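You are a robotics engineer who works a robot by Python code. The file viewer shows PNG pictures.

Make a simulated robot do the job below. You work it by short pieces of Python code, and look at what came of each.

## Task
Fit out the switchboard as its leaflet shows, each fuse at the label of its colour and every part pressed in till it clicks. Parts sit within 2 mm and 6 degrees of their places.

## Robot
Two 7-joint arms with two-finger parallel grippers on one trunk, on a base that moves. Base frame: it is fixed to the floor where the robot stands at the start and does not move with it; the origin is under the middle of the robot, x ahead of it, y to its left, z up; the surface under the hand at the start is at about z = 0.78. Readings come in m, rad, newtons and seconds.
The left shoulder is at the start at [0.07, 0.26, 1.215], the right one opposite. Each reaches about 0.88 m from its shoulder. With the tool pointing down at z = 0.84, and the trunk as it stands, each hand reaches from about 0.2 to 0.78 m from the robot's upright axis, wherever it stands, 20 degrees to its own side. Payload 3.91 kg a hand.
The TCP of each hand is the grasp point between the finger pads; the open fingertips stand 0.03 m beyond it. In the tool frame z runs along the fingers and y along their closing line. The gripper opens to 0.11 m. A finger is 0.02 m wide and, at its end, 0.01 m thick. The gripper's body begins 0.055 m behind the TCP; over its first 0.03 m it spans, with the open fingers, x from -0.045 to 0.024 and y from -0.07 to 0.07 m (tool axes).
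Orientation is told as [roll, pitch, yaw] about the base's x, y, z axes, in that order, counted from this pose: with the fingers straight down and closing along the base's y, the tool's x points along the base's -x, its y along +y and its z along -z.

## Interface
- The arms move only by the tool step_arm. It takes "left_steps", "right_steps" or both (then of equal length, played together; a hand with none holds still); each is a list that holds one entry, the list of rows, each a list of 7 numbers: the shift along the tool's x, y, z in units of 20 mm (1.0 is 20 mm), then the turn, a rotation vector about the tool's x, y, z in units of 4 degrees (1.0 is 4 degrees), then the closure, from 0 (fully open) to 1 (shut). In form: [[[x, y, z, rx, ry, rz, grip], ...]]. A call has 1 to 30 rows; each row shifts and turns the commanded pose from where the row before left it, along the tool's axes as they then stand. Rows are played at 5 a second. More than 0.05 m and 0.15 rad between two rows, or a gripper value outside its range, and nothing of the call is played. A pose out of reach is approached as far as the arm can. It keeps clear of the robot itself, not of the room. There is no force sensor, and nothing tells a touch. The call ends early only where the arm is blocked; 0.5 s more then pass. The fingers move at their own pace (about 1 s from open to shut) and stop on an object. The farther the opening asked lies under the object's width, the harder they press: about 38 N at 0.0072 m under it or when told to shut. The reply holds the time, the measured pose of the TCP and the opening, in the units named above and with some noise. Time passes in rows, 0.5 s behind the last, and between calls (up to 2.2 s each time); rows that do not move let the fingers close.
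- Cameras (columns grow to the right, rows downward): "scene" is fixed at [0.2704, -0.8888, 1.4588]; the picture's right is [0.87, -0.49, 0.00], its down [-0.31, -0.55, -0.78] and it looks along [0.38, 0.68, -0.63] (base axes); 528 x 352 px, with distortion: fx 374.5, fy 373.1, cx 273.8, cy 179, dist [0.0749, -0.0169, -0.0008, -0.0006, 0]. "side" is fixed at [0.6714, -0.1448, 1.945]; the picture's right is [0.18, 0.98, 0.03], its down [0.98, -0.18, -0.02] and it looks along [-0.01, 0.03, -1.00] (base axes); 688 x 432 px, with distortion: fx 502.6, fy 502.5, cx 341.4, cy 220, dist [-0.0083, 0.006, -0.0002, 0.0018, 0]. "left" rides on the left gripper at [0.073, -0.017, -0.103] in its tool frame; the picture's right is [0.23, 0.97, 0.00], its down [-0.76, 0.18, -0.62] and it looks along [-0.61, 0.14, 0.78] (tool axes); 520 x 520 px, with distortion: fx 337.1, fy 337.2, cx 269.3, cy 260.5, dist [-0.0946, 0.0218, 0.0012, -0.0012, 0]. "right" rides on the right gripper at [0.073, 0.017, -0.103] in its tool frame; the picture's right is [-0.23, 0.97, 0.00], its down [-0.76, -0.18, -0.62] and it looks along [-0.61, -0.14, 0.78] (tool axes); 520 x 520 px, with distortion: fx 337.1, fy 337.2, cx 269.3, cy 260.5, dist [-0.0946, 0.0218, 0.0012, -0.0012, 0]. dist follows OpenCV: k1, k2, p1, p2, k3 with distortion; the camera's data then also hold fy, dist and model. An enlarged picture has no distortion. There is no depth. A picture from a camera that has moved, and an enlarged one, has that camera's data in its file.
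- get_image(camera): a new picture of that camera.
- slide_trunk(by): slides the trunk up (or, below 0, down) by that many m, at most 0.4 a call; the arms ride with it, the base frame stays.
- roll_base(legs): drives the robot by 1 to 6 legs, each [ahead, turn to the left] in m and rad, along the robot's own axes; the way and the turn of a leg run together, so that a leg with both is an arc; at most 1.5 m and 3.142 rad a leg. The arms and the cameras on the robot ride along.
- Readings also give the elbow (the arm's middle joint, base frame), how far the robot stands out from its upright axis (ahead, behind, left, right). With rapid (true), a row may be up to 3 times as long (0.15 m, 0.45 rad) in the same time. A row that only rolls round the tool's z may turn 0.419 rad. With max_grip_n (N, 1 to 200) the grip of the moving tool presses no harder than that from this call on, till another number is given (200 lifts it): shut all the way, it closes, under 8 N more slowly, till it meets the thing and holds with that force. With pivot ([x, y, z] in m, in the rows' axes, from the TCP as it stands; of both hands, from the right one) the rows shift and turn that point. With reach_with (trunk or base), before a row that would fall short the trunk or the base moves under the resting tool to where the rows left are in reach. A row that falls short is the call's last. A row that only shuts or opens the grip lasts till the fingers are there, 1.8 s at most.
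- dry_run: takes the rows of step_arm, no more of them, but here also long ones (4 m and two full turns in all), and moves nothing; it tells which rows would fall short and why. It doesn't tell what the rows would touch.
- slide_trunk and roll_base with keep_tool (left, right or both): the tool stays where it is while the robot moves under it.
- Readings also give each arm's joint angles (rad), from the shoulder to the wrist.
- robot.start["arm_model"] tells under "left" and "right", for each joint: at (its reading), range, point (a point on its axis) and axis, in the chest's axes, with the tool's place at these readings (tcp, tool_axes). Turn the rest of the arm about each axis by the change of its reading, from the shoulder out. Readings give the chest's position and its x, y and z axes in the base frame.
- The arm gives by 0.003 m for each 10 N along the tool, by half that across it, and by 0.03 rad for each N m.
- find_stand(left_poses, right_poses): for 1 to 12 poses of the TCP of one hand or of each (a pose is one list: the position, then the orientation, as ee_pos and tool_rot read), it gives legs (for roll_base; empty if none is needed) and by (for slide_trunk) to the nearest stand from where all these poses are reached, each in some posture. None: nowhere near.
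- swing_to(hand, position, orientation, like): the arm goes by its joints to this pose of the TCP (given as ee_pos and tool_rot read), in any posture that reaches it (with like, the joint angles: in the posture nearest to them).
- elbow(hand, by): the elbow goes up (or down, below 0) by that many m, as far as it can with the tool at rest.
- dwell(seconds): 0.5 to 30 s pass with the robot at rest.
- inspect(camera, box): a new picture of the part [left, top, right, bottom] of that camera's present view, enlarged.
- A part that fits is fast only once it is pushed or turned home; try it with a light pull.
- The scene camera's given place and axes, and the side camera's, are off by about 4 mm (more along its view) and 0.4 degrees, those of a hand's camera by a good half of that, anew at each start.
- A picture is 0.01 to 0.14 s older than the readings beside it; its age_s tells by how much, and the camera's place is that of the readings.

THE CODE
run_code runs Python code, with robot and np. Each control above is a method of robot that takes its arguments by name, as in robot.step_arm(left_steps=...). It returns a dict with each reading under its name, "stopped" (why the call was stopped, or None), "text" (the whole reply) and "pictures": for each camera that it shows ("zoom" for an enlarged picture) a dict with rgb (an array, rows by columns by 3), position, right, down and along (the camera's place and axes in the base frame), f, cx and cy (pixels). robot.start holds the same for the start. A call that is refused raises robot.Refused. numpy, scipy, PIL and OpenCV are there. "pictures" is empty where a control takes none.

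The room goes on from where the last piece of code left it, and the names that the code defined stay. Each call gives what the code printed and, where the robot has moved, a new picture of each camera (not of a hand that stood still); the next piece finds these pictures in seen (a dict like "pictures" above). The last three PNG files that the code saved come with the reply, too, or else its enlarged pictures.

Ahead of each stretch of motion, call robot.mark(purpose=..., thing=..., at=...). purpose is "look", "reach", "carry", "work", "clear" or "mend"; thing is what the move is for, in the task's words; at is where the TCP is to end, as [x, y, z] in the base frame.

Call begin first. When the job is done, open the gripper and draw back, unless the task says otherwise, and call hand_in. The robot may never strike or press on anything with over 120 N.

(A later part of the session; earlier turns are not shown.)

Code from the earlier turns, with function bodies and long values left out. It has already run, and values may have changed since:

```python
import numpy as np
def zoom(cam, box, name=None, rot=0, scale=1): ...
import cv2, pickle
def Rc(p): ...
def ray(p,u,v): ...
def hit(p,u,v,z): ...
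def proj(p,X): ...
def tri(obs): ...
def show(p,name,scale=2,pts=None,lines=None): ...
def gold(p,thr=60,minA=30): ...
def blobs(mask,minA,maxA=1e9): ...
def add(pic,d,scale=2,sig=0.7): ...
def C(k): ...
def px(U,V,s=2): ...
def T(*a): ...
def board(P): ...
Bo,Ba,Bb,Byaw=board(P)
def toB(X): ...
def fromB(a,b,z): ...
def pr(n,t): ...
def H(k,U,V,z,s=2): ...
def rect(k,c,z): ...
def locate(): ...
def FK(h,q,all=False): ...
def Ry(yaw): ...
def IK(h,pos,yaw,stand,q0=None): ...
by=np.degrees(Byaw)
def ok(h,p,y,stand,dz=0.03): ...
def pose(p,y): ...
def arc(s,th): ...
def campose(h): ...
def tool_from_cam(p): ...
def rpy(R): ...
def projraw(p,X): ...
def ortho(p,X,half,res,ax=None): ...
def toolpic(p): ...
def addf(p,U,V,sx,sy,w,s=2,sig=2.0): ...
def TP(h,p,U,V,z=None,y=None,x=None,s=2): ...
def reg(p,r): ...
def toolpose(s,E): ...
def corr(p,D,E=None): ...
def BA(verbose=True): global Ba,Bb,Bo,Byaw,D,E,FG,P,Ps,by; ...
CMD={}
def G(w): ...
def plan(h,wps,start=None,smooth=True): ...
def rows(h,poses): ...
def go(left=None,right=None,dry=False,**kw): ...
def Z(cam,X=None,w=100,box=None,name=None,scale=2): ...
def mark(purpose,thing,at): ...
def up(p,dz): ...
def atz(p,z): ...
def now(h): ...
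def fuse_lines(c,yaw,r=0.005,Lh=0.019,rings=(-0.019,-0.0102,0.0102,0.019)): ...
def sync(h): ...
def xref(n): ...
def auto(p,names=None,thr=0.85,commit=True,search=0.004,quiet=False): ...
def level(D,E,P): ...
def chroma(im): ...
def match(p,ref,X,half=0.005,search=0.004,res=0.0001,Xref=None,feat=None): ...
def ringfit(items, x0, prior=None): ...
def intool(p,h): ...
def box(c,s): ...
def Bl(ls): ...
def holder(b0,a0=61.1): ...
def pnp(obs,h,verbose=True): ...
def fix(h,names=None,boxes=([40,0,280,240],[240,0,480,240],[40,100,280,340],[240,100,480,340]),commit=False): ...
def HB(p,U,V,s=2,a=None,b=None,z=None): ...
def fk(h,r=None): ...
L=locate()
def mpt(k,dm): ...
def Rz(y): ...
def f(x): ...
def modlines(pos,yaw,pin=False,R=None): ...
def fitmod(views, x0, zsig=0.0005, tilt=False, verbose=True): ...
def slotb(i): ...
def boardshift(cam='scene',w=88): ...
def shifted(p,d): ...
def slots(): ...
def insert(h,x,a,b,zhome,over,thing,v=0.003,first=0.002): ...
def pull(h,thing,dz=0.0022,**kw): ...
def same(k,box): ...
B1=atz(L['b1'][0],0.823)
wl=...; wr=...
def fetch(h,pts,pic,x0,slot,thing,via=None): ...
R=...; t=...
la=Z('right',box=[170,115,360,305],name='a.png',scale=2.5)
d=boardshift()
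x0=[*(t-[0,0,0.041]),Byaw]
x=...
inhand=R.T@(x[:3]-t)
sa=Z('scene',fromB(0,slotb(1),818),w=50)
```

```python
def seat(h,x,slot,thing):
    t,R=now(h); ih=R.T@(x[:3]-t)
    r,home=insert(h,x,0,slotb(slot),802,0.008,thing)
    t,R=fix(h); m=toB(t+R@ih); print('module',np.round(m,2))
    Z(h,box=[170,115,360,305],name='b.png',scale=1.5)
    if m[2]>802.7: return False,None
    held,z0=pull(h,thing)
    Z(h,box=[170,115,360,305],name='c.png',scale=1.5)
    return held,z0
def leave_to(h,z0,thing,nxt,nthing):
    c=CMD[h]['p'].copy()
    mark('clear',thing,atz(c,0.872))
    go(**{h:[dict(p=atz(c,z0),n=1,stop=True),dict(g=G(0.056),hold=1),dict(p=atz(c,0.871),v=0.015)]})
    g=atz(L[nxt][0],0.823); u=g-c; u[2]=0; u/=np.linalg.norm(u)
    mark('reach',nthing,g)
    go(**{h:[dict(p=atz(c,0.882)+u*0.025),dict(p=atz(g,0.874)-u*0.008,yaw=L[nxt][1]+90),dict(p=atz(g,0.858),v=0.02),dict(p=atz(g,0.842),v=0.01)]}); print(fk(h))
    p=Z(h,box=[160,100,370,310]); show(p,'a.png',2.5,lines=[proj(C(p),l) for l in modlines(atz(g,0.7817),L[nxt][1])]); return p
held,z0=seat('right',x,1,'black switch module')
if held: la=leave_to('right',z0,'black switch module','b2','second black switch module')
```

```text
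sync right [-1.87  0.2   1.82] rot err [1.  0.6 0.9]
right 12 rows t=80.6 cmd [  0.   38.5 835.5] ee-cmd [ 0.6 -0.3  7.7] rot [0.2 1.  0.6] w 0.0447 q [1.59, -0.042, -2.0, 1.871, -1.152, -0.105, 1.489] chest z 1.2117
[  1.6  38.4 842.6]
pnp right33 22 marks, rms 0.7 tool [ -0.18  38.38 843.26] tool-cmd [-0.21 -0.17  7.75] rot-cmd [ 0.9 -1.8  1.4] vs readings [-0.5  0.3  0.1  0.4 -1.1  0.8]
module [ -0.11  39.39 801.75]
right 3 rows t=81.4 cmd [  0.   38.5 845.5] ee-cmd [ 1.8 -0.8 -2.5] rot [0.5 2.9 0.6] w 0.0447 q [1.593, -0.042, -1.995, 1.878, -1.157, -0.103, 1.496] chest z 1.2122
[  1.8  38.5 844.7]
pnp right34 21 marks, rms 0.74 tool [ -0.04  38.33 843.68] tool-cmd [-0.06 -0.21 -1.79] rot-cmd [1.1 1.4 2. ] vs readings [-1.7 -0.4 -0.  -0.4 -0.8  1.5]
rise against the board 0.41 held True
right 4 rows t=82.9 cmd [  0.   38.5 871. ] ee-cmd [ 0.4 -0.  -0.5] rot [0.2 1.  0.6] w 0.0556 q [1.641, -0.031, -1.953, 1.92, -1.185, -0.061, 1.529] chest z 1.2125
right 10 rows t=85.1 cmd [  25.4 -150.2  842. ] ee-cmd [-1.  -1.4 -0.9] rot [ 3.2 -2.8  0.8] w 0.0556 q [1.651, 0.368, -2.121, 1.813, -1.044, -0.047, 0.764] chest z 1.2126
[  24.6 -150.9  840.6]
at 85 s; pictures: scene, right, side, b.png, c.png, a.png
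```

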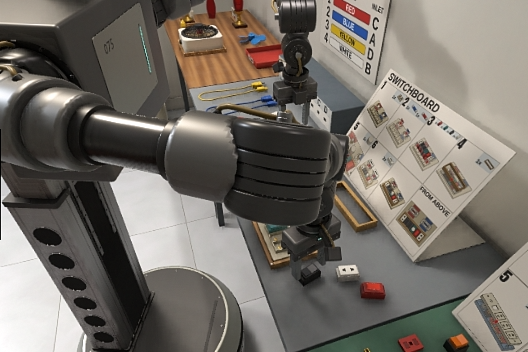

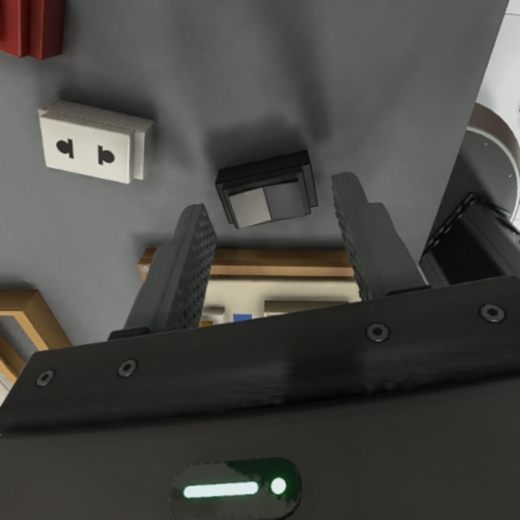

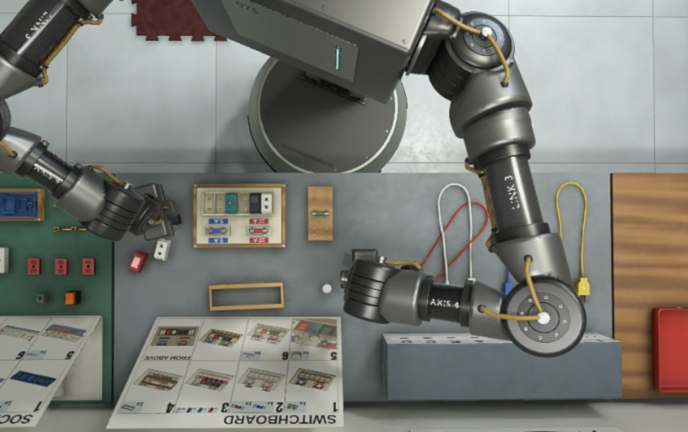

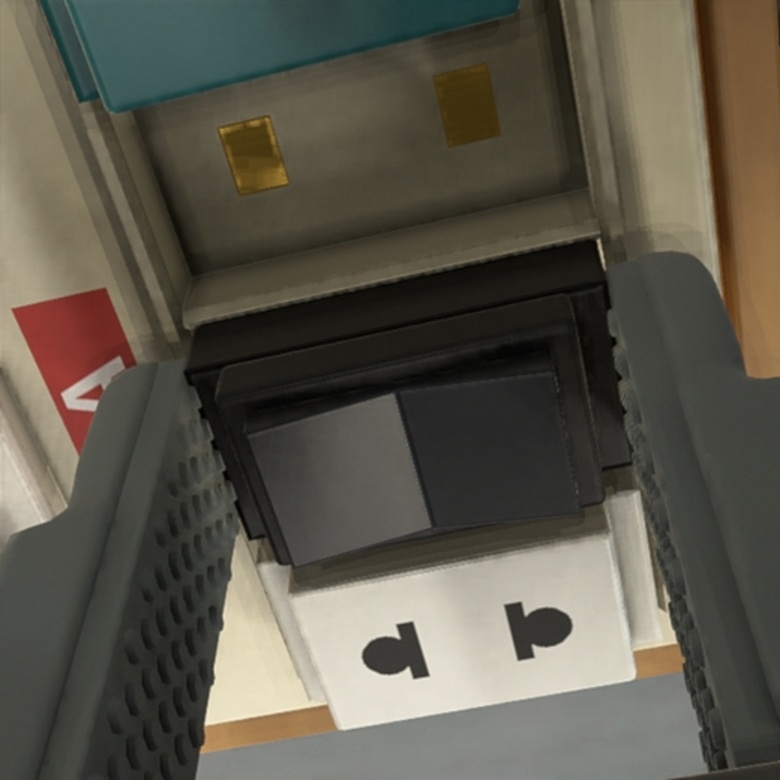

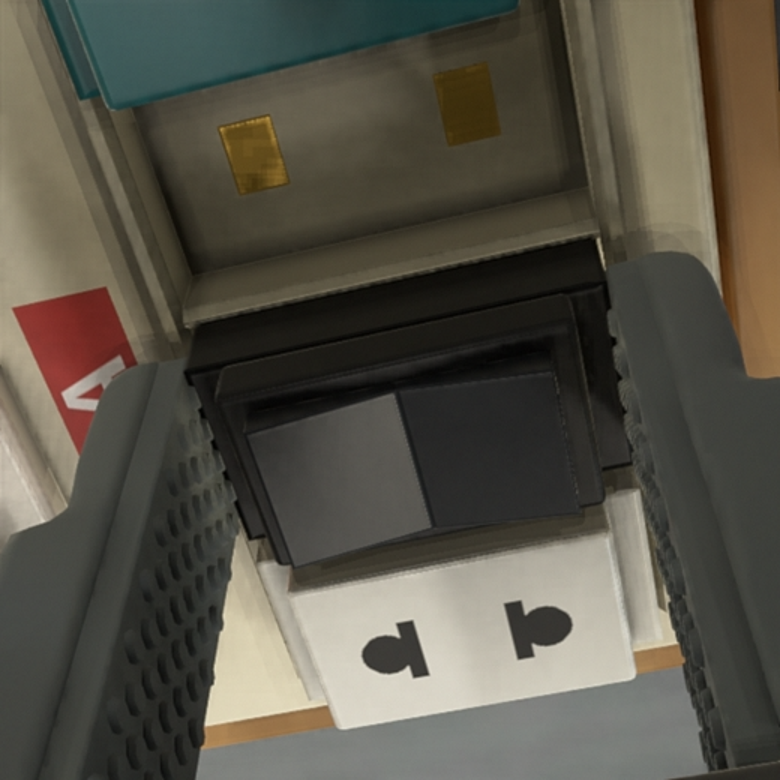

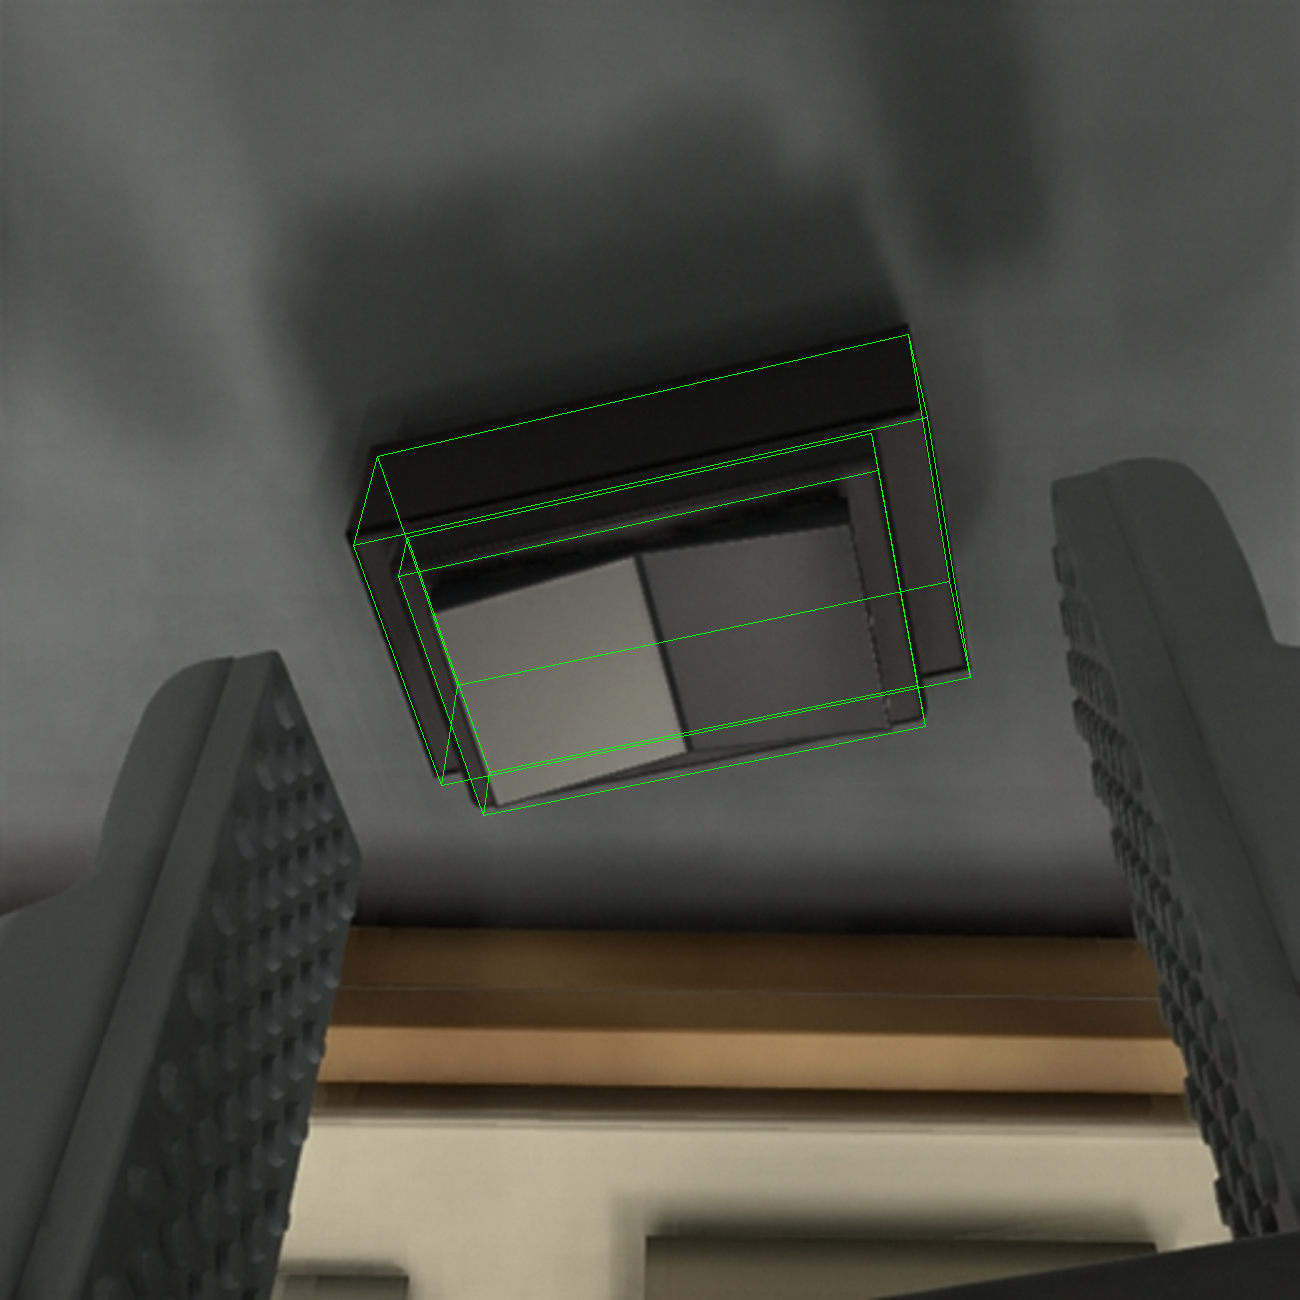

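```python
t,R=fetch('right',{'bfR':(374,447),'bnR':(906,324),'sfR':(346,533),'snR':(923,408),'snL':(967,668),'sfL':(435,777),'tfL':(476,806),'tnL':(925,719)},la,[*atz(L['b2'][0],0.7817),np.radians(L['b2'][1])],2,'second black switch module')
la=Z('right',box=[170,115,360,305],name='a.png',scale=2.5)
```

```text
fit [  25.75 -151.21  781.96] yaw-board 14.18 tilt [] res [-0.4 -0.4 -0.2  0.1  0.3  0.4  0.5 -0.3  0.2  0.3  0.1 -0.2  0.4  0.2 -0.8 -0.2  0.2]
sync right [-1.23 -1.16 -0.88] rot err [ 3.1 -1.7  0.2]
right 6 rows t=87.2 cmd [  25.7 -151.2  823. ] ee-cmd [3.1 1.7 0.3] rot [ 3.3 -4.8  3.6] w 0.0448 q [1.616, 0.356, -2.128, 1.772, -1.028, -0.063, 0.74] chest z 1.2126
[  28.2 -150.5  824.4]
right 14 rows t=90.3 cmd [ -0.   13.2 857. ] ee-cmd [ 2.7 -0.1  1. ] rot [ 2.2  0.6 -4.8] w 0.0448 q [1.63, 0.024, -1.993, 1.925, -1.154, -0.086, 1.477] chest z 1.2119
[  1.9  13.6 858.2]
pnp right38 23 marks, rms 0.73 tool [  0.49  14.35 858.17] tool-cmd [0.49 1.17 1.17] rot-cmd [ 2.8  0.2 -4.4] vs readings [-1.4  1.1 -0.4  0.8 -0.5  0.9]
at 90 s; pictures: scene, right, side, a.png
```

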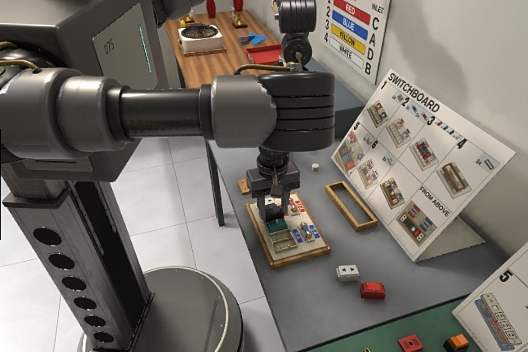

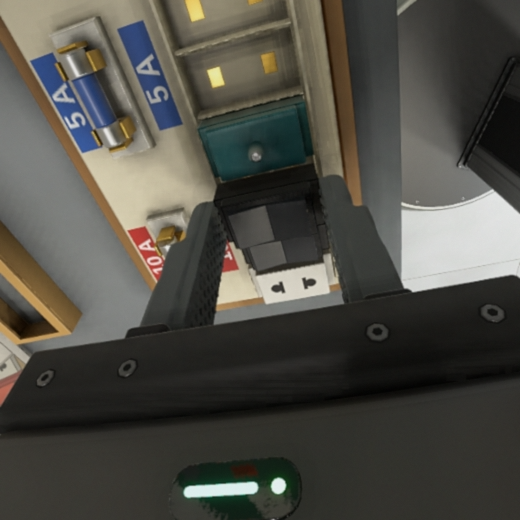

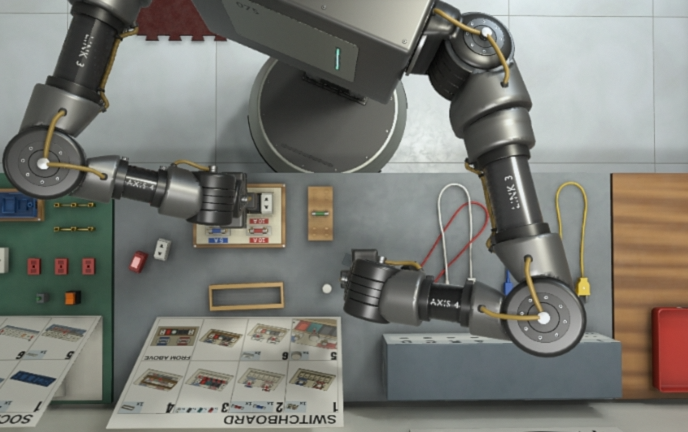

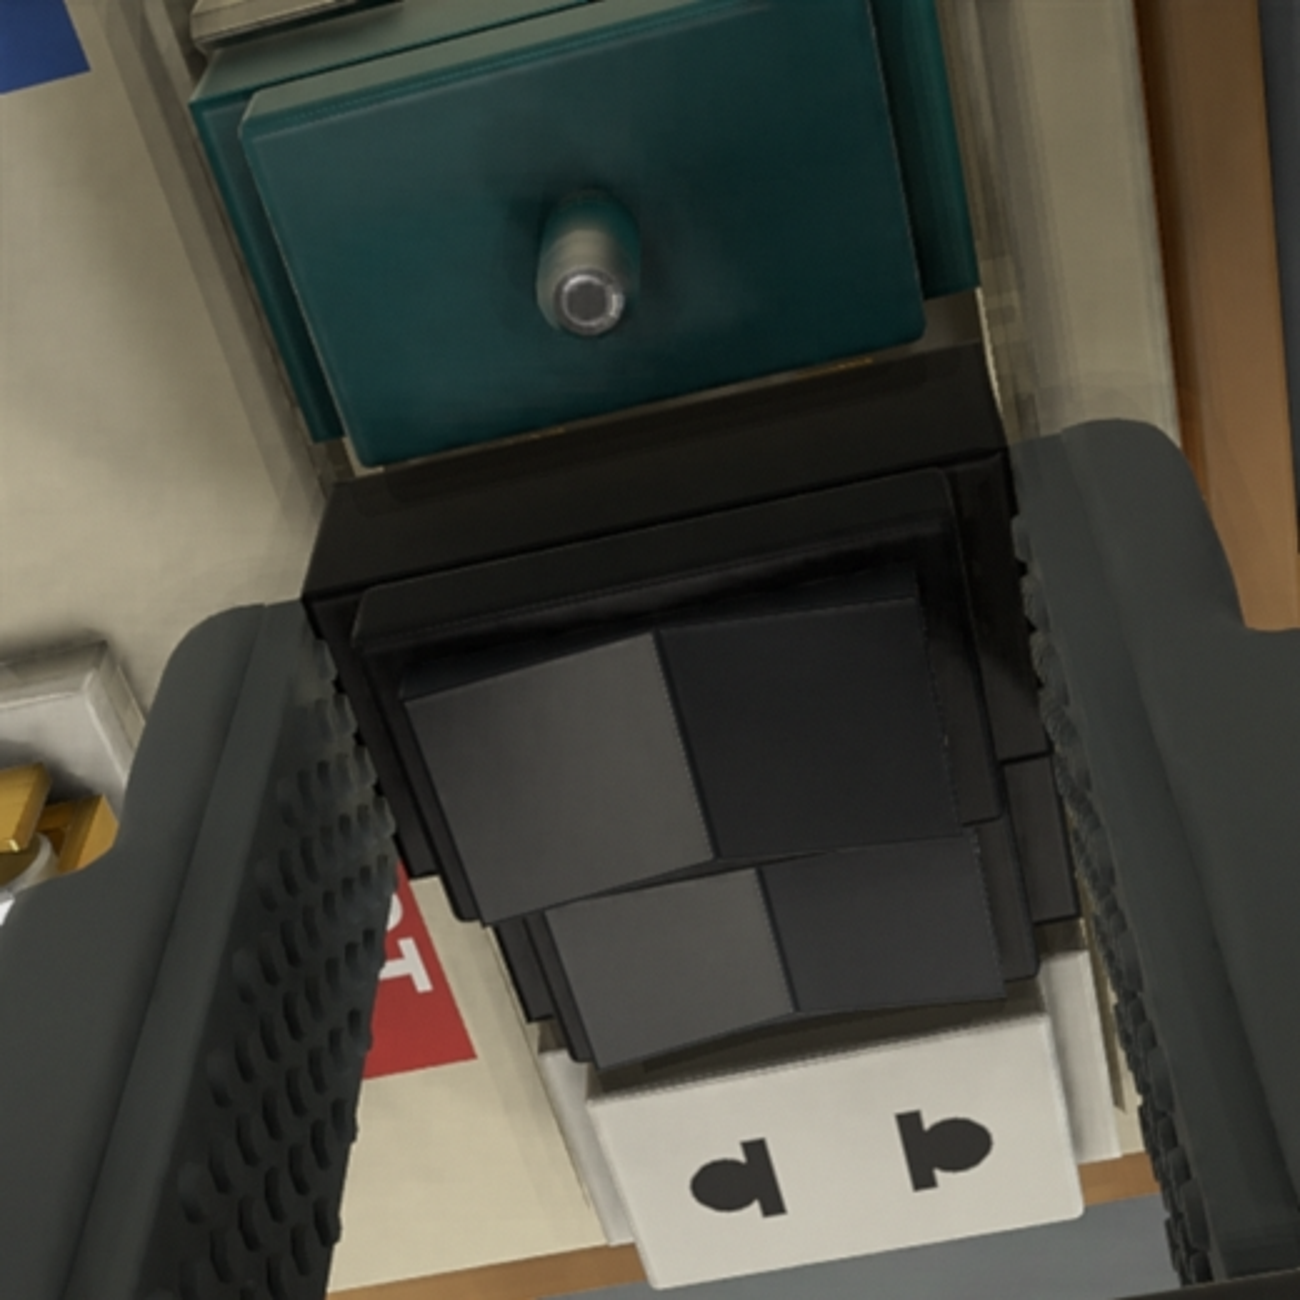

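```python
x0=[*(t-[0,0,0.041]),Byaw]
x=fitmod([(C(la),2.5,1.2,{'bfR':(334,483),'bnR':(981,340),'sfR':(302,601),'snR':(1006,449),'sfL':(410,878),'snL':(1053,752),'tnL':(1002,817),'tfL':(459,920)})],x0,zsig=0.001,tilt=True)
print('in hand',R.T@(x[:3]-t)*1000)
xt=fitmod([(C(la),2.5,1.2,{'sfR':(190,102),'sfL':(313,443),'snL':(980,287),'pin':(588,298),'tfL':(362,466),'tnL':(926,337)})],[*fromB(0,slotb(3),802),Byaw],zsig=0.002)
xb=fitmod([(C(la),2.5,1.2,{'sfL':(528,1022),'snL':(1079,917),'tnL':(1038,977),'tfL':(573,1062)})],[*fromB(0,slotb(1),802),Byaw],zsig=0.002)
def pull(h,thing,dz=0.003,**kw):
    t,R=now(h); z0=t[2]
    try: d0=boardshift()
    except Exception: d0=None
    mark('work',thing,up(t,dz))
    r=go(**{h:[dict(p=atz(CMD[h]['p'],z0+dz),v=0.005,hold=1)]}); print(fk(h))
    t2,R2=fix(h,**kw)
    try: boardshift()
    except Exception: pass
    held=t2[2]-z0<0.0008; print('rise against the board',round((t2[2]-z0)*1000,2),'held',held); return held,z0
if abs(toB(xt[:3])[1]-slotb(3))<0.6:
    held,z0=seat('right',x,2,'second black switch module')
    if held: la=leave_to('right',z0,'second black switch module','red','red lamp module')
```

```text
fit [  0.42  14.1  816.  ] yaw-board -0.35 tilt [-0.07  0.17] res [-0.1 -0.5 -0.9 -0.6  0.1 -0.8  0.2 -0.5  0.   0.6  0.4  0.9 -0.6  0.6  0.7  0.5 -1.2 -0.1  0.3]
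in hand [ 0.363   0.0402 42.1658]
fit [ -0.28 -13.59 802.75] yaw-board -0.06 tilt [] res [-0.3  0.1  0.2 -0.6  0.7 -0.2 -0.   0.2  0.4  0.1 -0.8  0.3  0.4]
fit [ -0.1   39.16 802.17] yaw-board -0.11 tilt [] res [-0.4  0.   0.6  0.2 -0.7 -0.2  0.5  0.   0.1]
sync right [0.49 1.17 1.17] rot err [ 2.8  0.2 -4.4]
right 12 rows t=92.8 cmd [  0.1  13.4 836.2] ee-cmd [ 2.1 -0.1  7.3] rot [ 0.6 -2.1 -1. ] w 0.0448 q [1.599, 0.019, -2.011, 1.895, -1.145, -0.11, 1.443] chest z 1.2115
[  2.   12.9 843.6]
pnp right39 17 marks, rms 0.69 tool [ -0.06  13.37 843.75] tool-cmd [-0.13 -0.06  7.59] rot-cmd [ 1.6 -1.9 -0.5] vs readings [-1.4  0.4  0.5  0.6 -0.1  0.8]
module [ -0.03  13.09 801.59]
board shift scene 23 [0.4 0.2 0. ] yaw deg 0.05
right 6 rows t=94.2 cmd [  0.1  13.4 846.8] ee-cmd [ 1.3 -0.5 -0.7] rot [ 3.2  6.5 -1. ] w 0.0448 q [1.602, 0.023, -2.004, 1.899, -1.148, -0.098, 1.445] chest z 1.2107
[  0.5  12.5 844.8]
pnp right40 18 marks, rms 0.97 tool [  0.03  13.24 844.54] tool-cmd [-0.04 -0.19 -2.21] rot-cmd [ 4.   1.9 -0.5] vs readings [-1.4  0.3 -1.3 -0.  -4.8  0.1]
board shift scene 23 [0.8  0.94 0.  ] yaw deg 0.06
rise against the board 0.79 held True
right 4 rows t=95.7 cmd [  0.1  13.4 871. ] ee-cmd [ 1.8 -1.  -2.6] rot [-1.5 -2.8  0. ] w 0.0558 q [1.642, 0.028, -1.984, 1.936, -1.161, -0.079, 1.475] chest z 1.217
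right 13 rows t=98.7 cmd [ 131.6 -228.5  842. ] ee-cmd [ 2.1 -0.7 -1.8] rot [-0.8  0.5  0.3] w 0.0558 q [1.611, 0.257, -2.147, 1.189, -1.051, 0.237, 0.972] chest z 1.2129
[ 133.  -229.5  840.9]
at 99 s; pictures: scene, right, side, b.png, c.png, a.png
```

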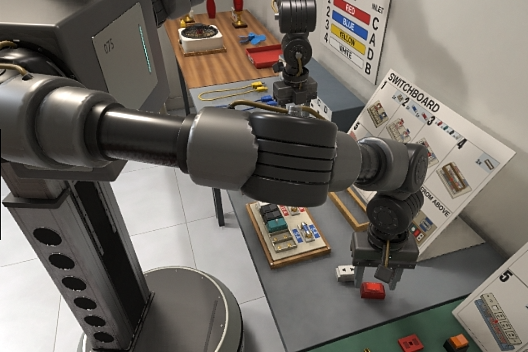

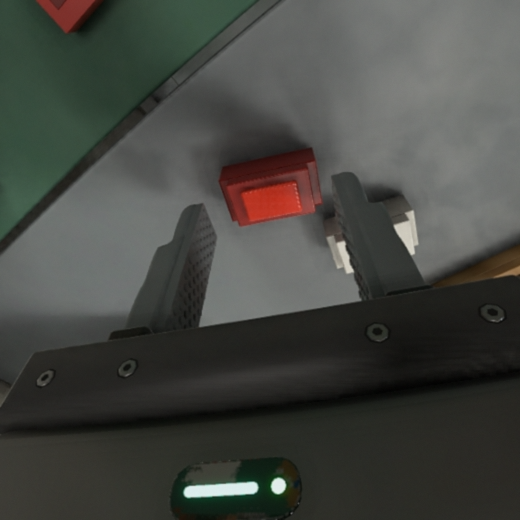

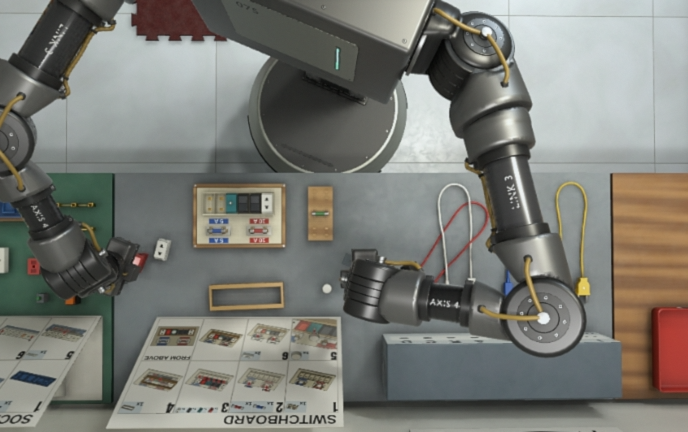

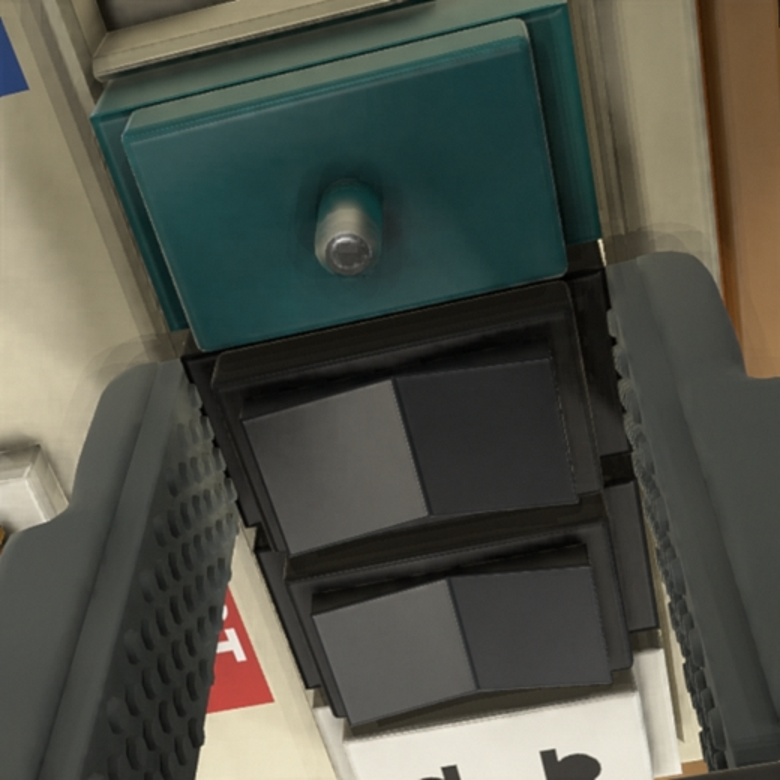

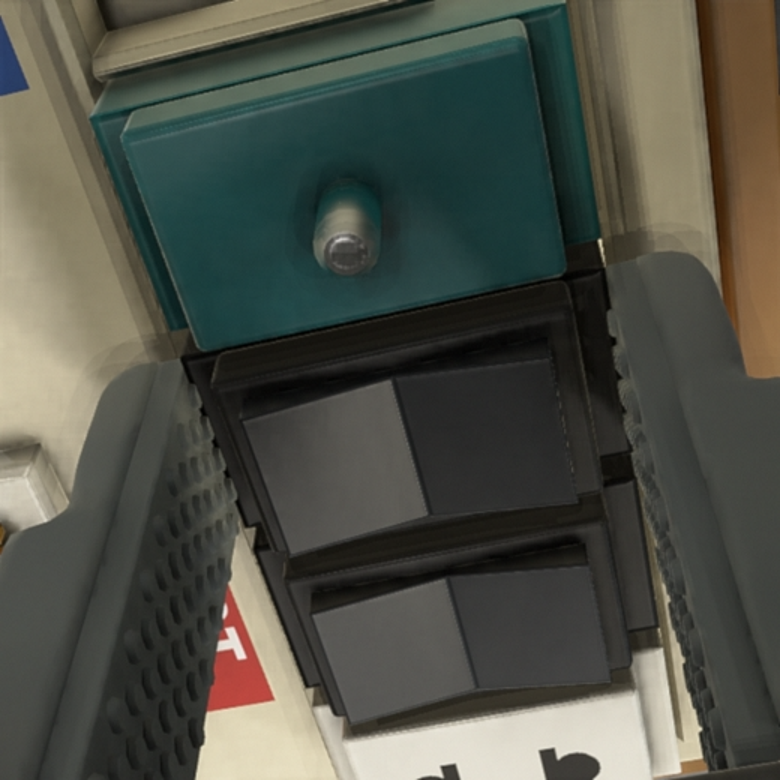

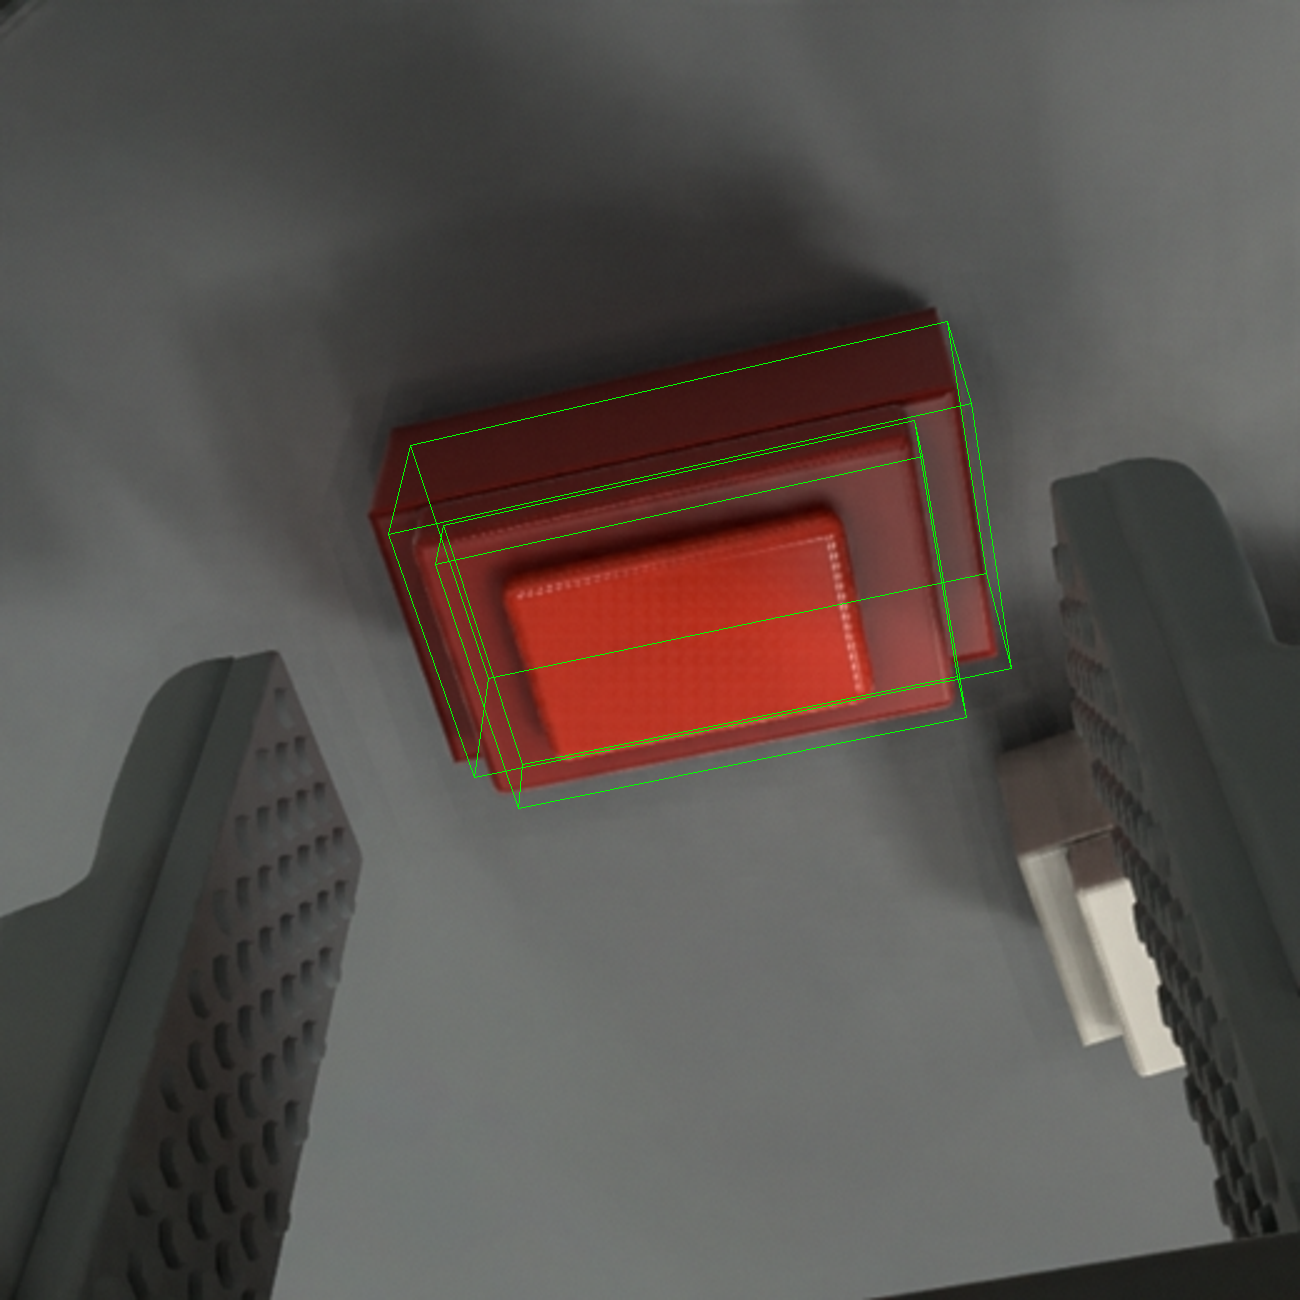

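```python
t,R=fetch('right',{'bfR':(392,428),'bnR':(935,307),'sfR':(370,514),'snR':(955,390),'snL':(996,654),'sfL':(457,763),'tfL':(498,794),'tnL':(954,703)},la,[*atz(L['red'][0],0.7817),np.radians(L['red'][1])],4,'red lamp module')
la=Z('right',box=[170,115,360,305],name='a.png',scale=2.5)
```

```text
fit [ 131.83 -230.42  781.79] yaw-board -22.46 tilt [] res [ 0.4 -0.  -0.2 -0.1 -0.1  0.5  0.5 -0.7  0.1  0.3 -0.3 -0.   0.4 -0.3 -0.8  0.3  0.1]
sync right [ 1.82 -0.59 -2.1 ] rot err [-0.4  0.3  0.6]
right 6 rows t=100.9 cmd [ 131.8 -230.4  822.8] ee-cmd [-0.1 -1.4  0.6] rot [-0.3  1.4 -3.8] w 0.0448 q [1.578, 0.253, -2.152, 1.161, -1.035, 0.227, 0.963] chest z 1.2129
[ 131.2 -231.5  824.1]
right 16 rows t=104.5 cmd [  0.  -39.6 857. ] ee-cmd [ 0.2 -0.8  1.1] rot [-2.   0.4 -1.8] w 0.0448 q [1.649, 0.157, -2.028, 1.96, -1.129, -0.089, 1.368] chest z 1.2111
[  1.2 -41.7 858. ]
pnp right44 26 marks, rms 0.59 tool [ -0.65 -40.31 858.55] tool-cmd [-0.65 -0.75  1.55] rot-cmd [ 1.8  0.2 -0.9] vs readings [-1.   0.1  0.5  1.8 -0.4  0.9]
at 105 s; pictures: scene, right, side, a.png
```

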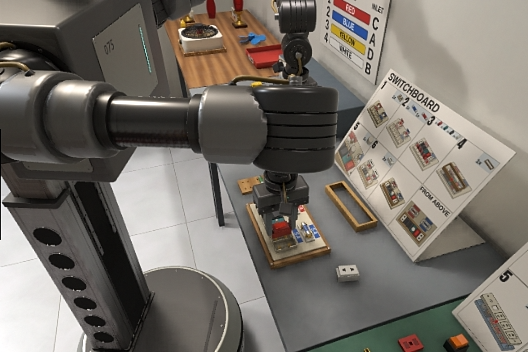

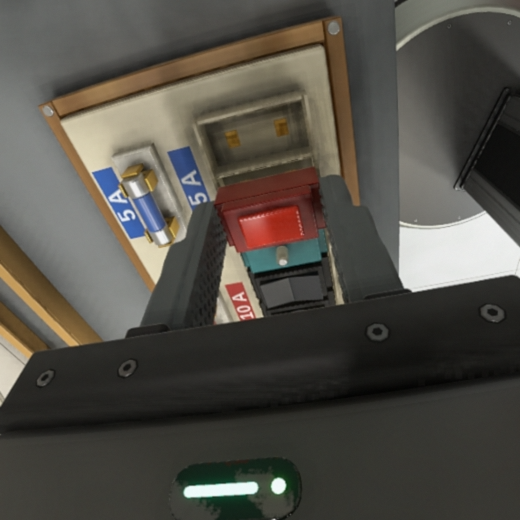

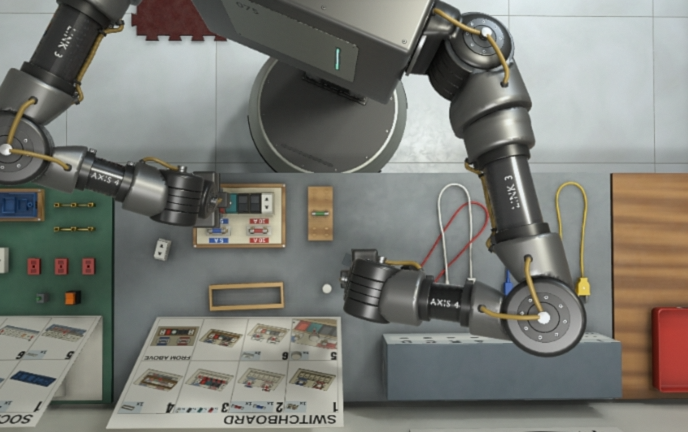

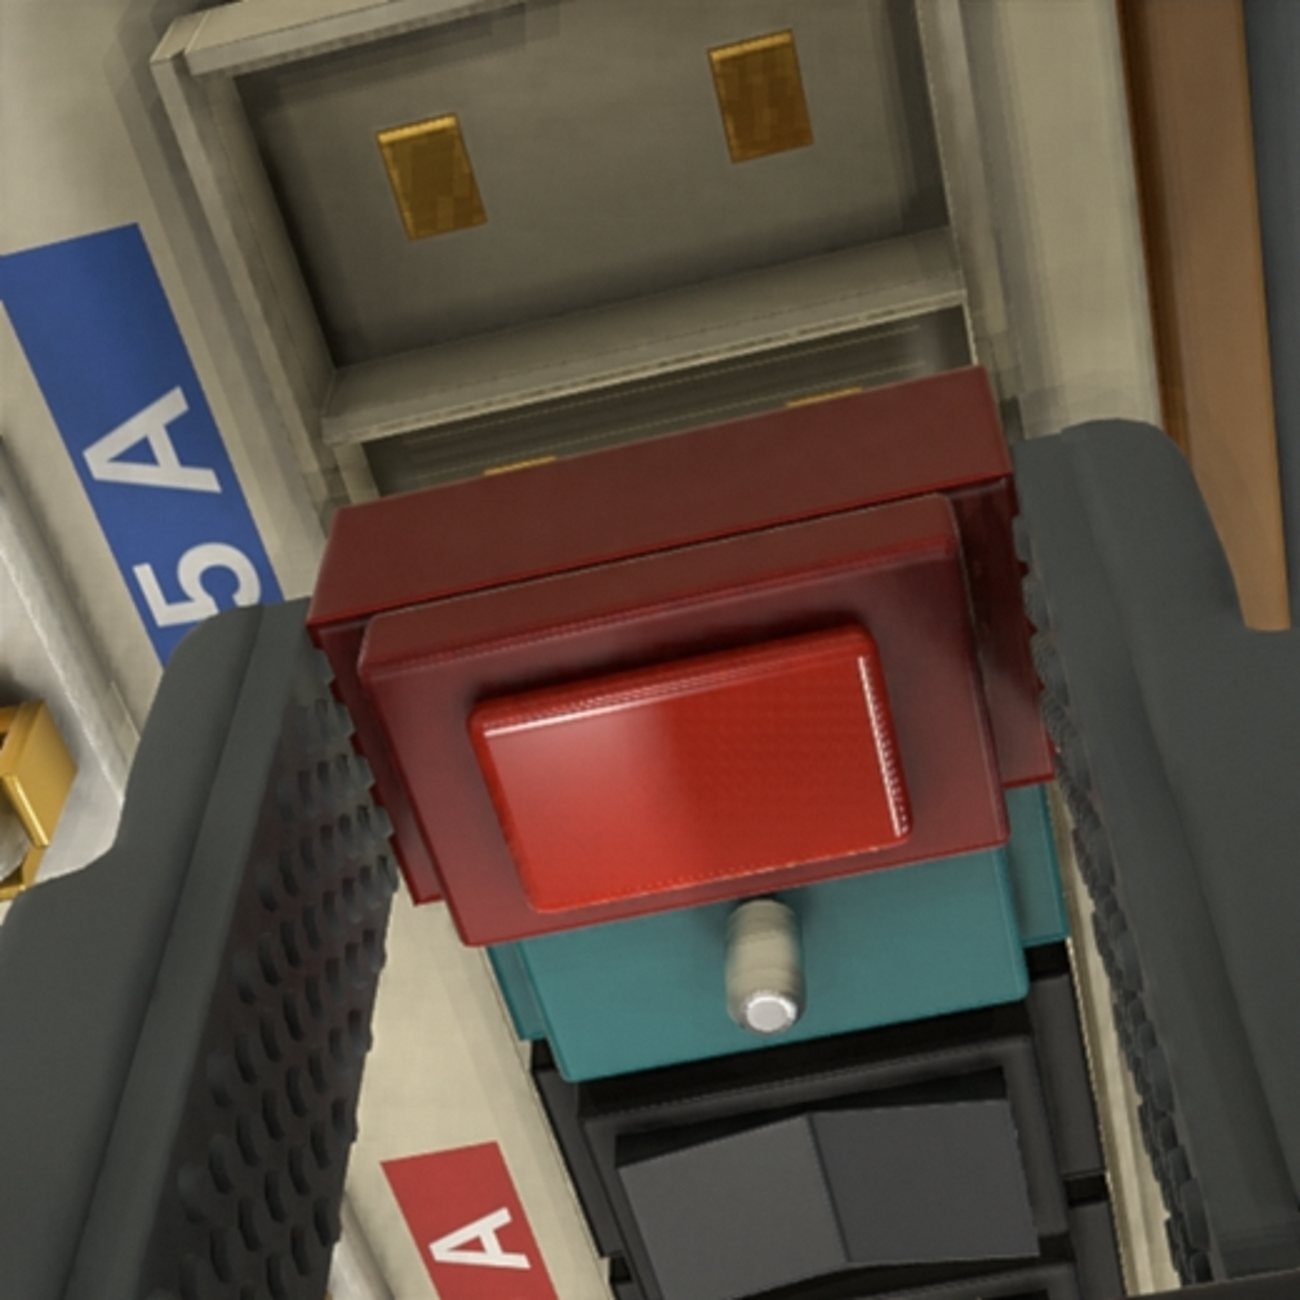

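```python
x=fitmod([(C(la),2.5,1.2,{'bfR':(338,508),'bnR':(984,365),'sfR':(307,627),'snR':(1012,475),'sfL':(416,905),'snL':(1057,778),'tnL':(1010,842),'tfL':(468,947)})],[*(t-[0,0,0.041]),Byaw],zsig=0.001,tilt=True)
print('in hand',R.T@(x[:3]-t)*1000)
def flow(p0,p1,box=None):
    a=cv2.cvtColor(p0['rgb'],cv2.COLOR_RGB2GRAY).astype(np.float32); b=cv2.cvtColor(p1['rgb'],cv2.COLOR_RGB2GRAY).astype(np.float32)
    if box: a=a[box[1]:box[3],box[0]:box[2]]; b=b[box[1]:box[3],box[0]:box[2]]
    (dx,dy),q=cv2.phaseCorrelate(cv2.GaussianBlur(a,(0,0),1),cv2.GaussianBlur(b,(0,0),1),cv2.createHanningWindow(a.shape[::-1],cv2.CV_32F)); return np.round([dx,dy],2)
def pull(h,thing,dz=0.003,**kw):
    t,R=now(h); z0=t[2]; p0=Z(h,box=[170,115,360,305])
    try: boardshift()
    except Exception: pass
    mark('work',thing,up(t,dz))
    r=go(**{h:[dict(p=atz(CMD[h]['p'],z0+dz),v=0.005,hold=1)]}); print(fk(h))
    t2,R2=fix(h,**kw); p1=Z(h,box=[170,115,360,305])
    try: boardshift()
    except Exception: pass
    fl=flow(p0,p1,[90,60,430,165]); fm=flow(p0,p1,[150,230,370,370])
    held=abs(fl[1])<1.5 and t2[2]-z0<0.0011; print('rise against the board',round((t2[2]-z0)*1000,2),'board flow px',fl,'part flow',fm,'held',held); return held,z0
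held,z0=seat('right',x,4,'red lamp module')
if held: la=leave_to('right',z0,'red lamp module','w1','second socket module')
```

```text
fit [ -0.69 -39.13 817.37] yaw-board -0.08 tilt [-0.07 -0.14] res [ 0.1 -0.1 -0.5 -0.5  0.5 -0.2  0.1 -0.3  0.   0.1  0.9  0.3 -1.1  0.5 -0.1  0.2 -0.2 -0.1 -0.2]
in hand [-1.11    0.0201 41.1793]
sync right [-0.65 -0.75  1.55] rot err [ 1.8  0.2 -0.9]
right 12 rows t=107.0 cmd [  0.  -40.7 835.2] ee-cmd [ 1.4 -1.2  7. ] rot [-3.3 -1.4 -3.3] w 0.0448 q [1.614, 0.152, -2.042, 1.927, -1.119, -0.113, 1.34] chest z 1.2112
[  0.  -41.3 842.8]
pnp right45 16 marks, rms 0.69 tool [ -0.14 -40.78 843.19] tool-cmd [-0.18 -0.04  8.01] rot-cmd [ 0.3 -0.8 -1.8] vs readings [-1.4  0.5  0.2  2.1 -0.1  0.7]
module [ -0.13 -39.66 802.01]
board shift scene 12 [0.36 0.17 0.  ] yaw deg 0.03
right 6 rows t=108.3 cmd [  0.  -40.7 846.2] ee-cmd [ 0.6  0.1 -2.1] rot [-6.3  4.2 -3.3] w 0.0448 q [1.62, 0.148, -2.039, 1.941, -1.129, -0.115, 1.358] chest z 1.2104
[ -0.6 -39.6 844.1]
pnp right46 17 marks, rms 0.82 tool [ -0.04 -40.88 843.5 ] tool-cmd [-0.08 -0.13 -2.68] rot-cmd [ 1.4  2.8 -1.7] vs readings [-0.8 -0.1 -1.   7.7 -0.7  0.8]
board shift scene 12 [0.25 1.59 0.  ] yaw deg 0.23
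rise against the board 0.32 board flow px [-0.15 -0.07] part flow [0.43 0.  ] held True
right 4 rows t=109.8 cmd [  0.  -40.7 871. ] ee-cmd [-1.4 -1.9 -1.8] rot [ 0.8 -1.2 -1.3] w 0.0556 q [1.665, 0.168, -2.004, 1.979, -1.15, -0.075, 1.379] chest z 1.2105
right 10 rows t=112.3 cmd [ 103.8 -174.2  842. ] ee-cmd [-0.2  0.  -1.3] rot [ 4.6 -2.   0.2] w 0.0556 q [1.606, 0.271, -2.079, 1.421, -1.077, 0.108, 0.998] chest z 1.2164
[ 104.2 -173.   842.1]
at 112 s; pictures: scene, right, side, b.png, c.png, a.png
```

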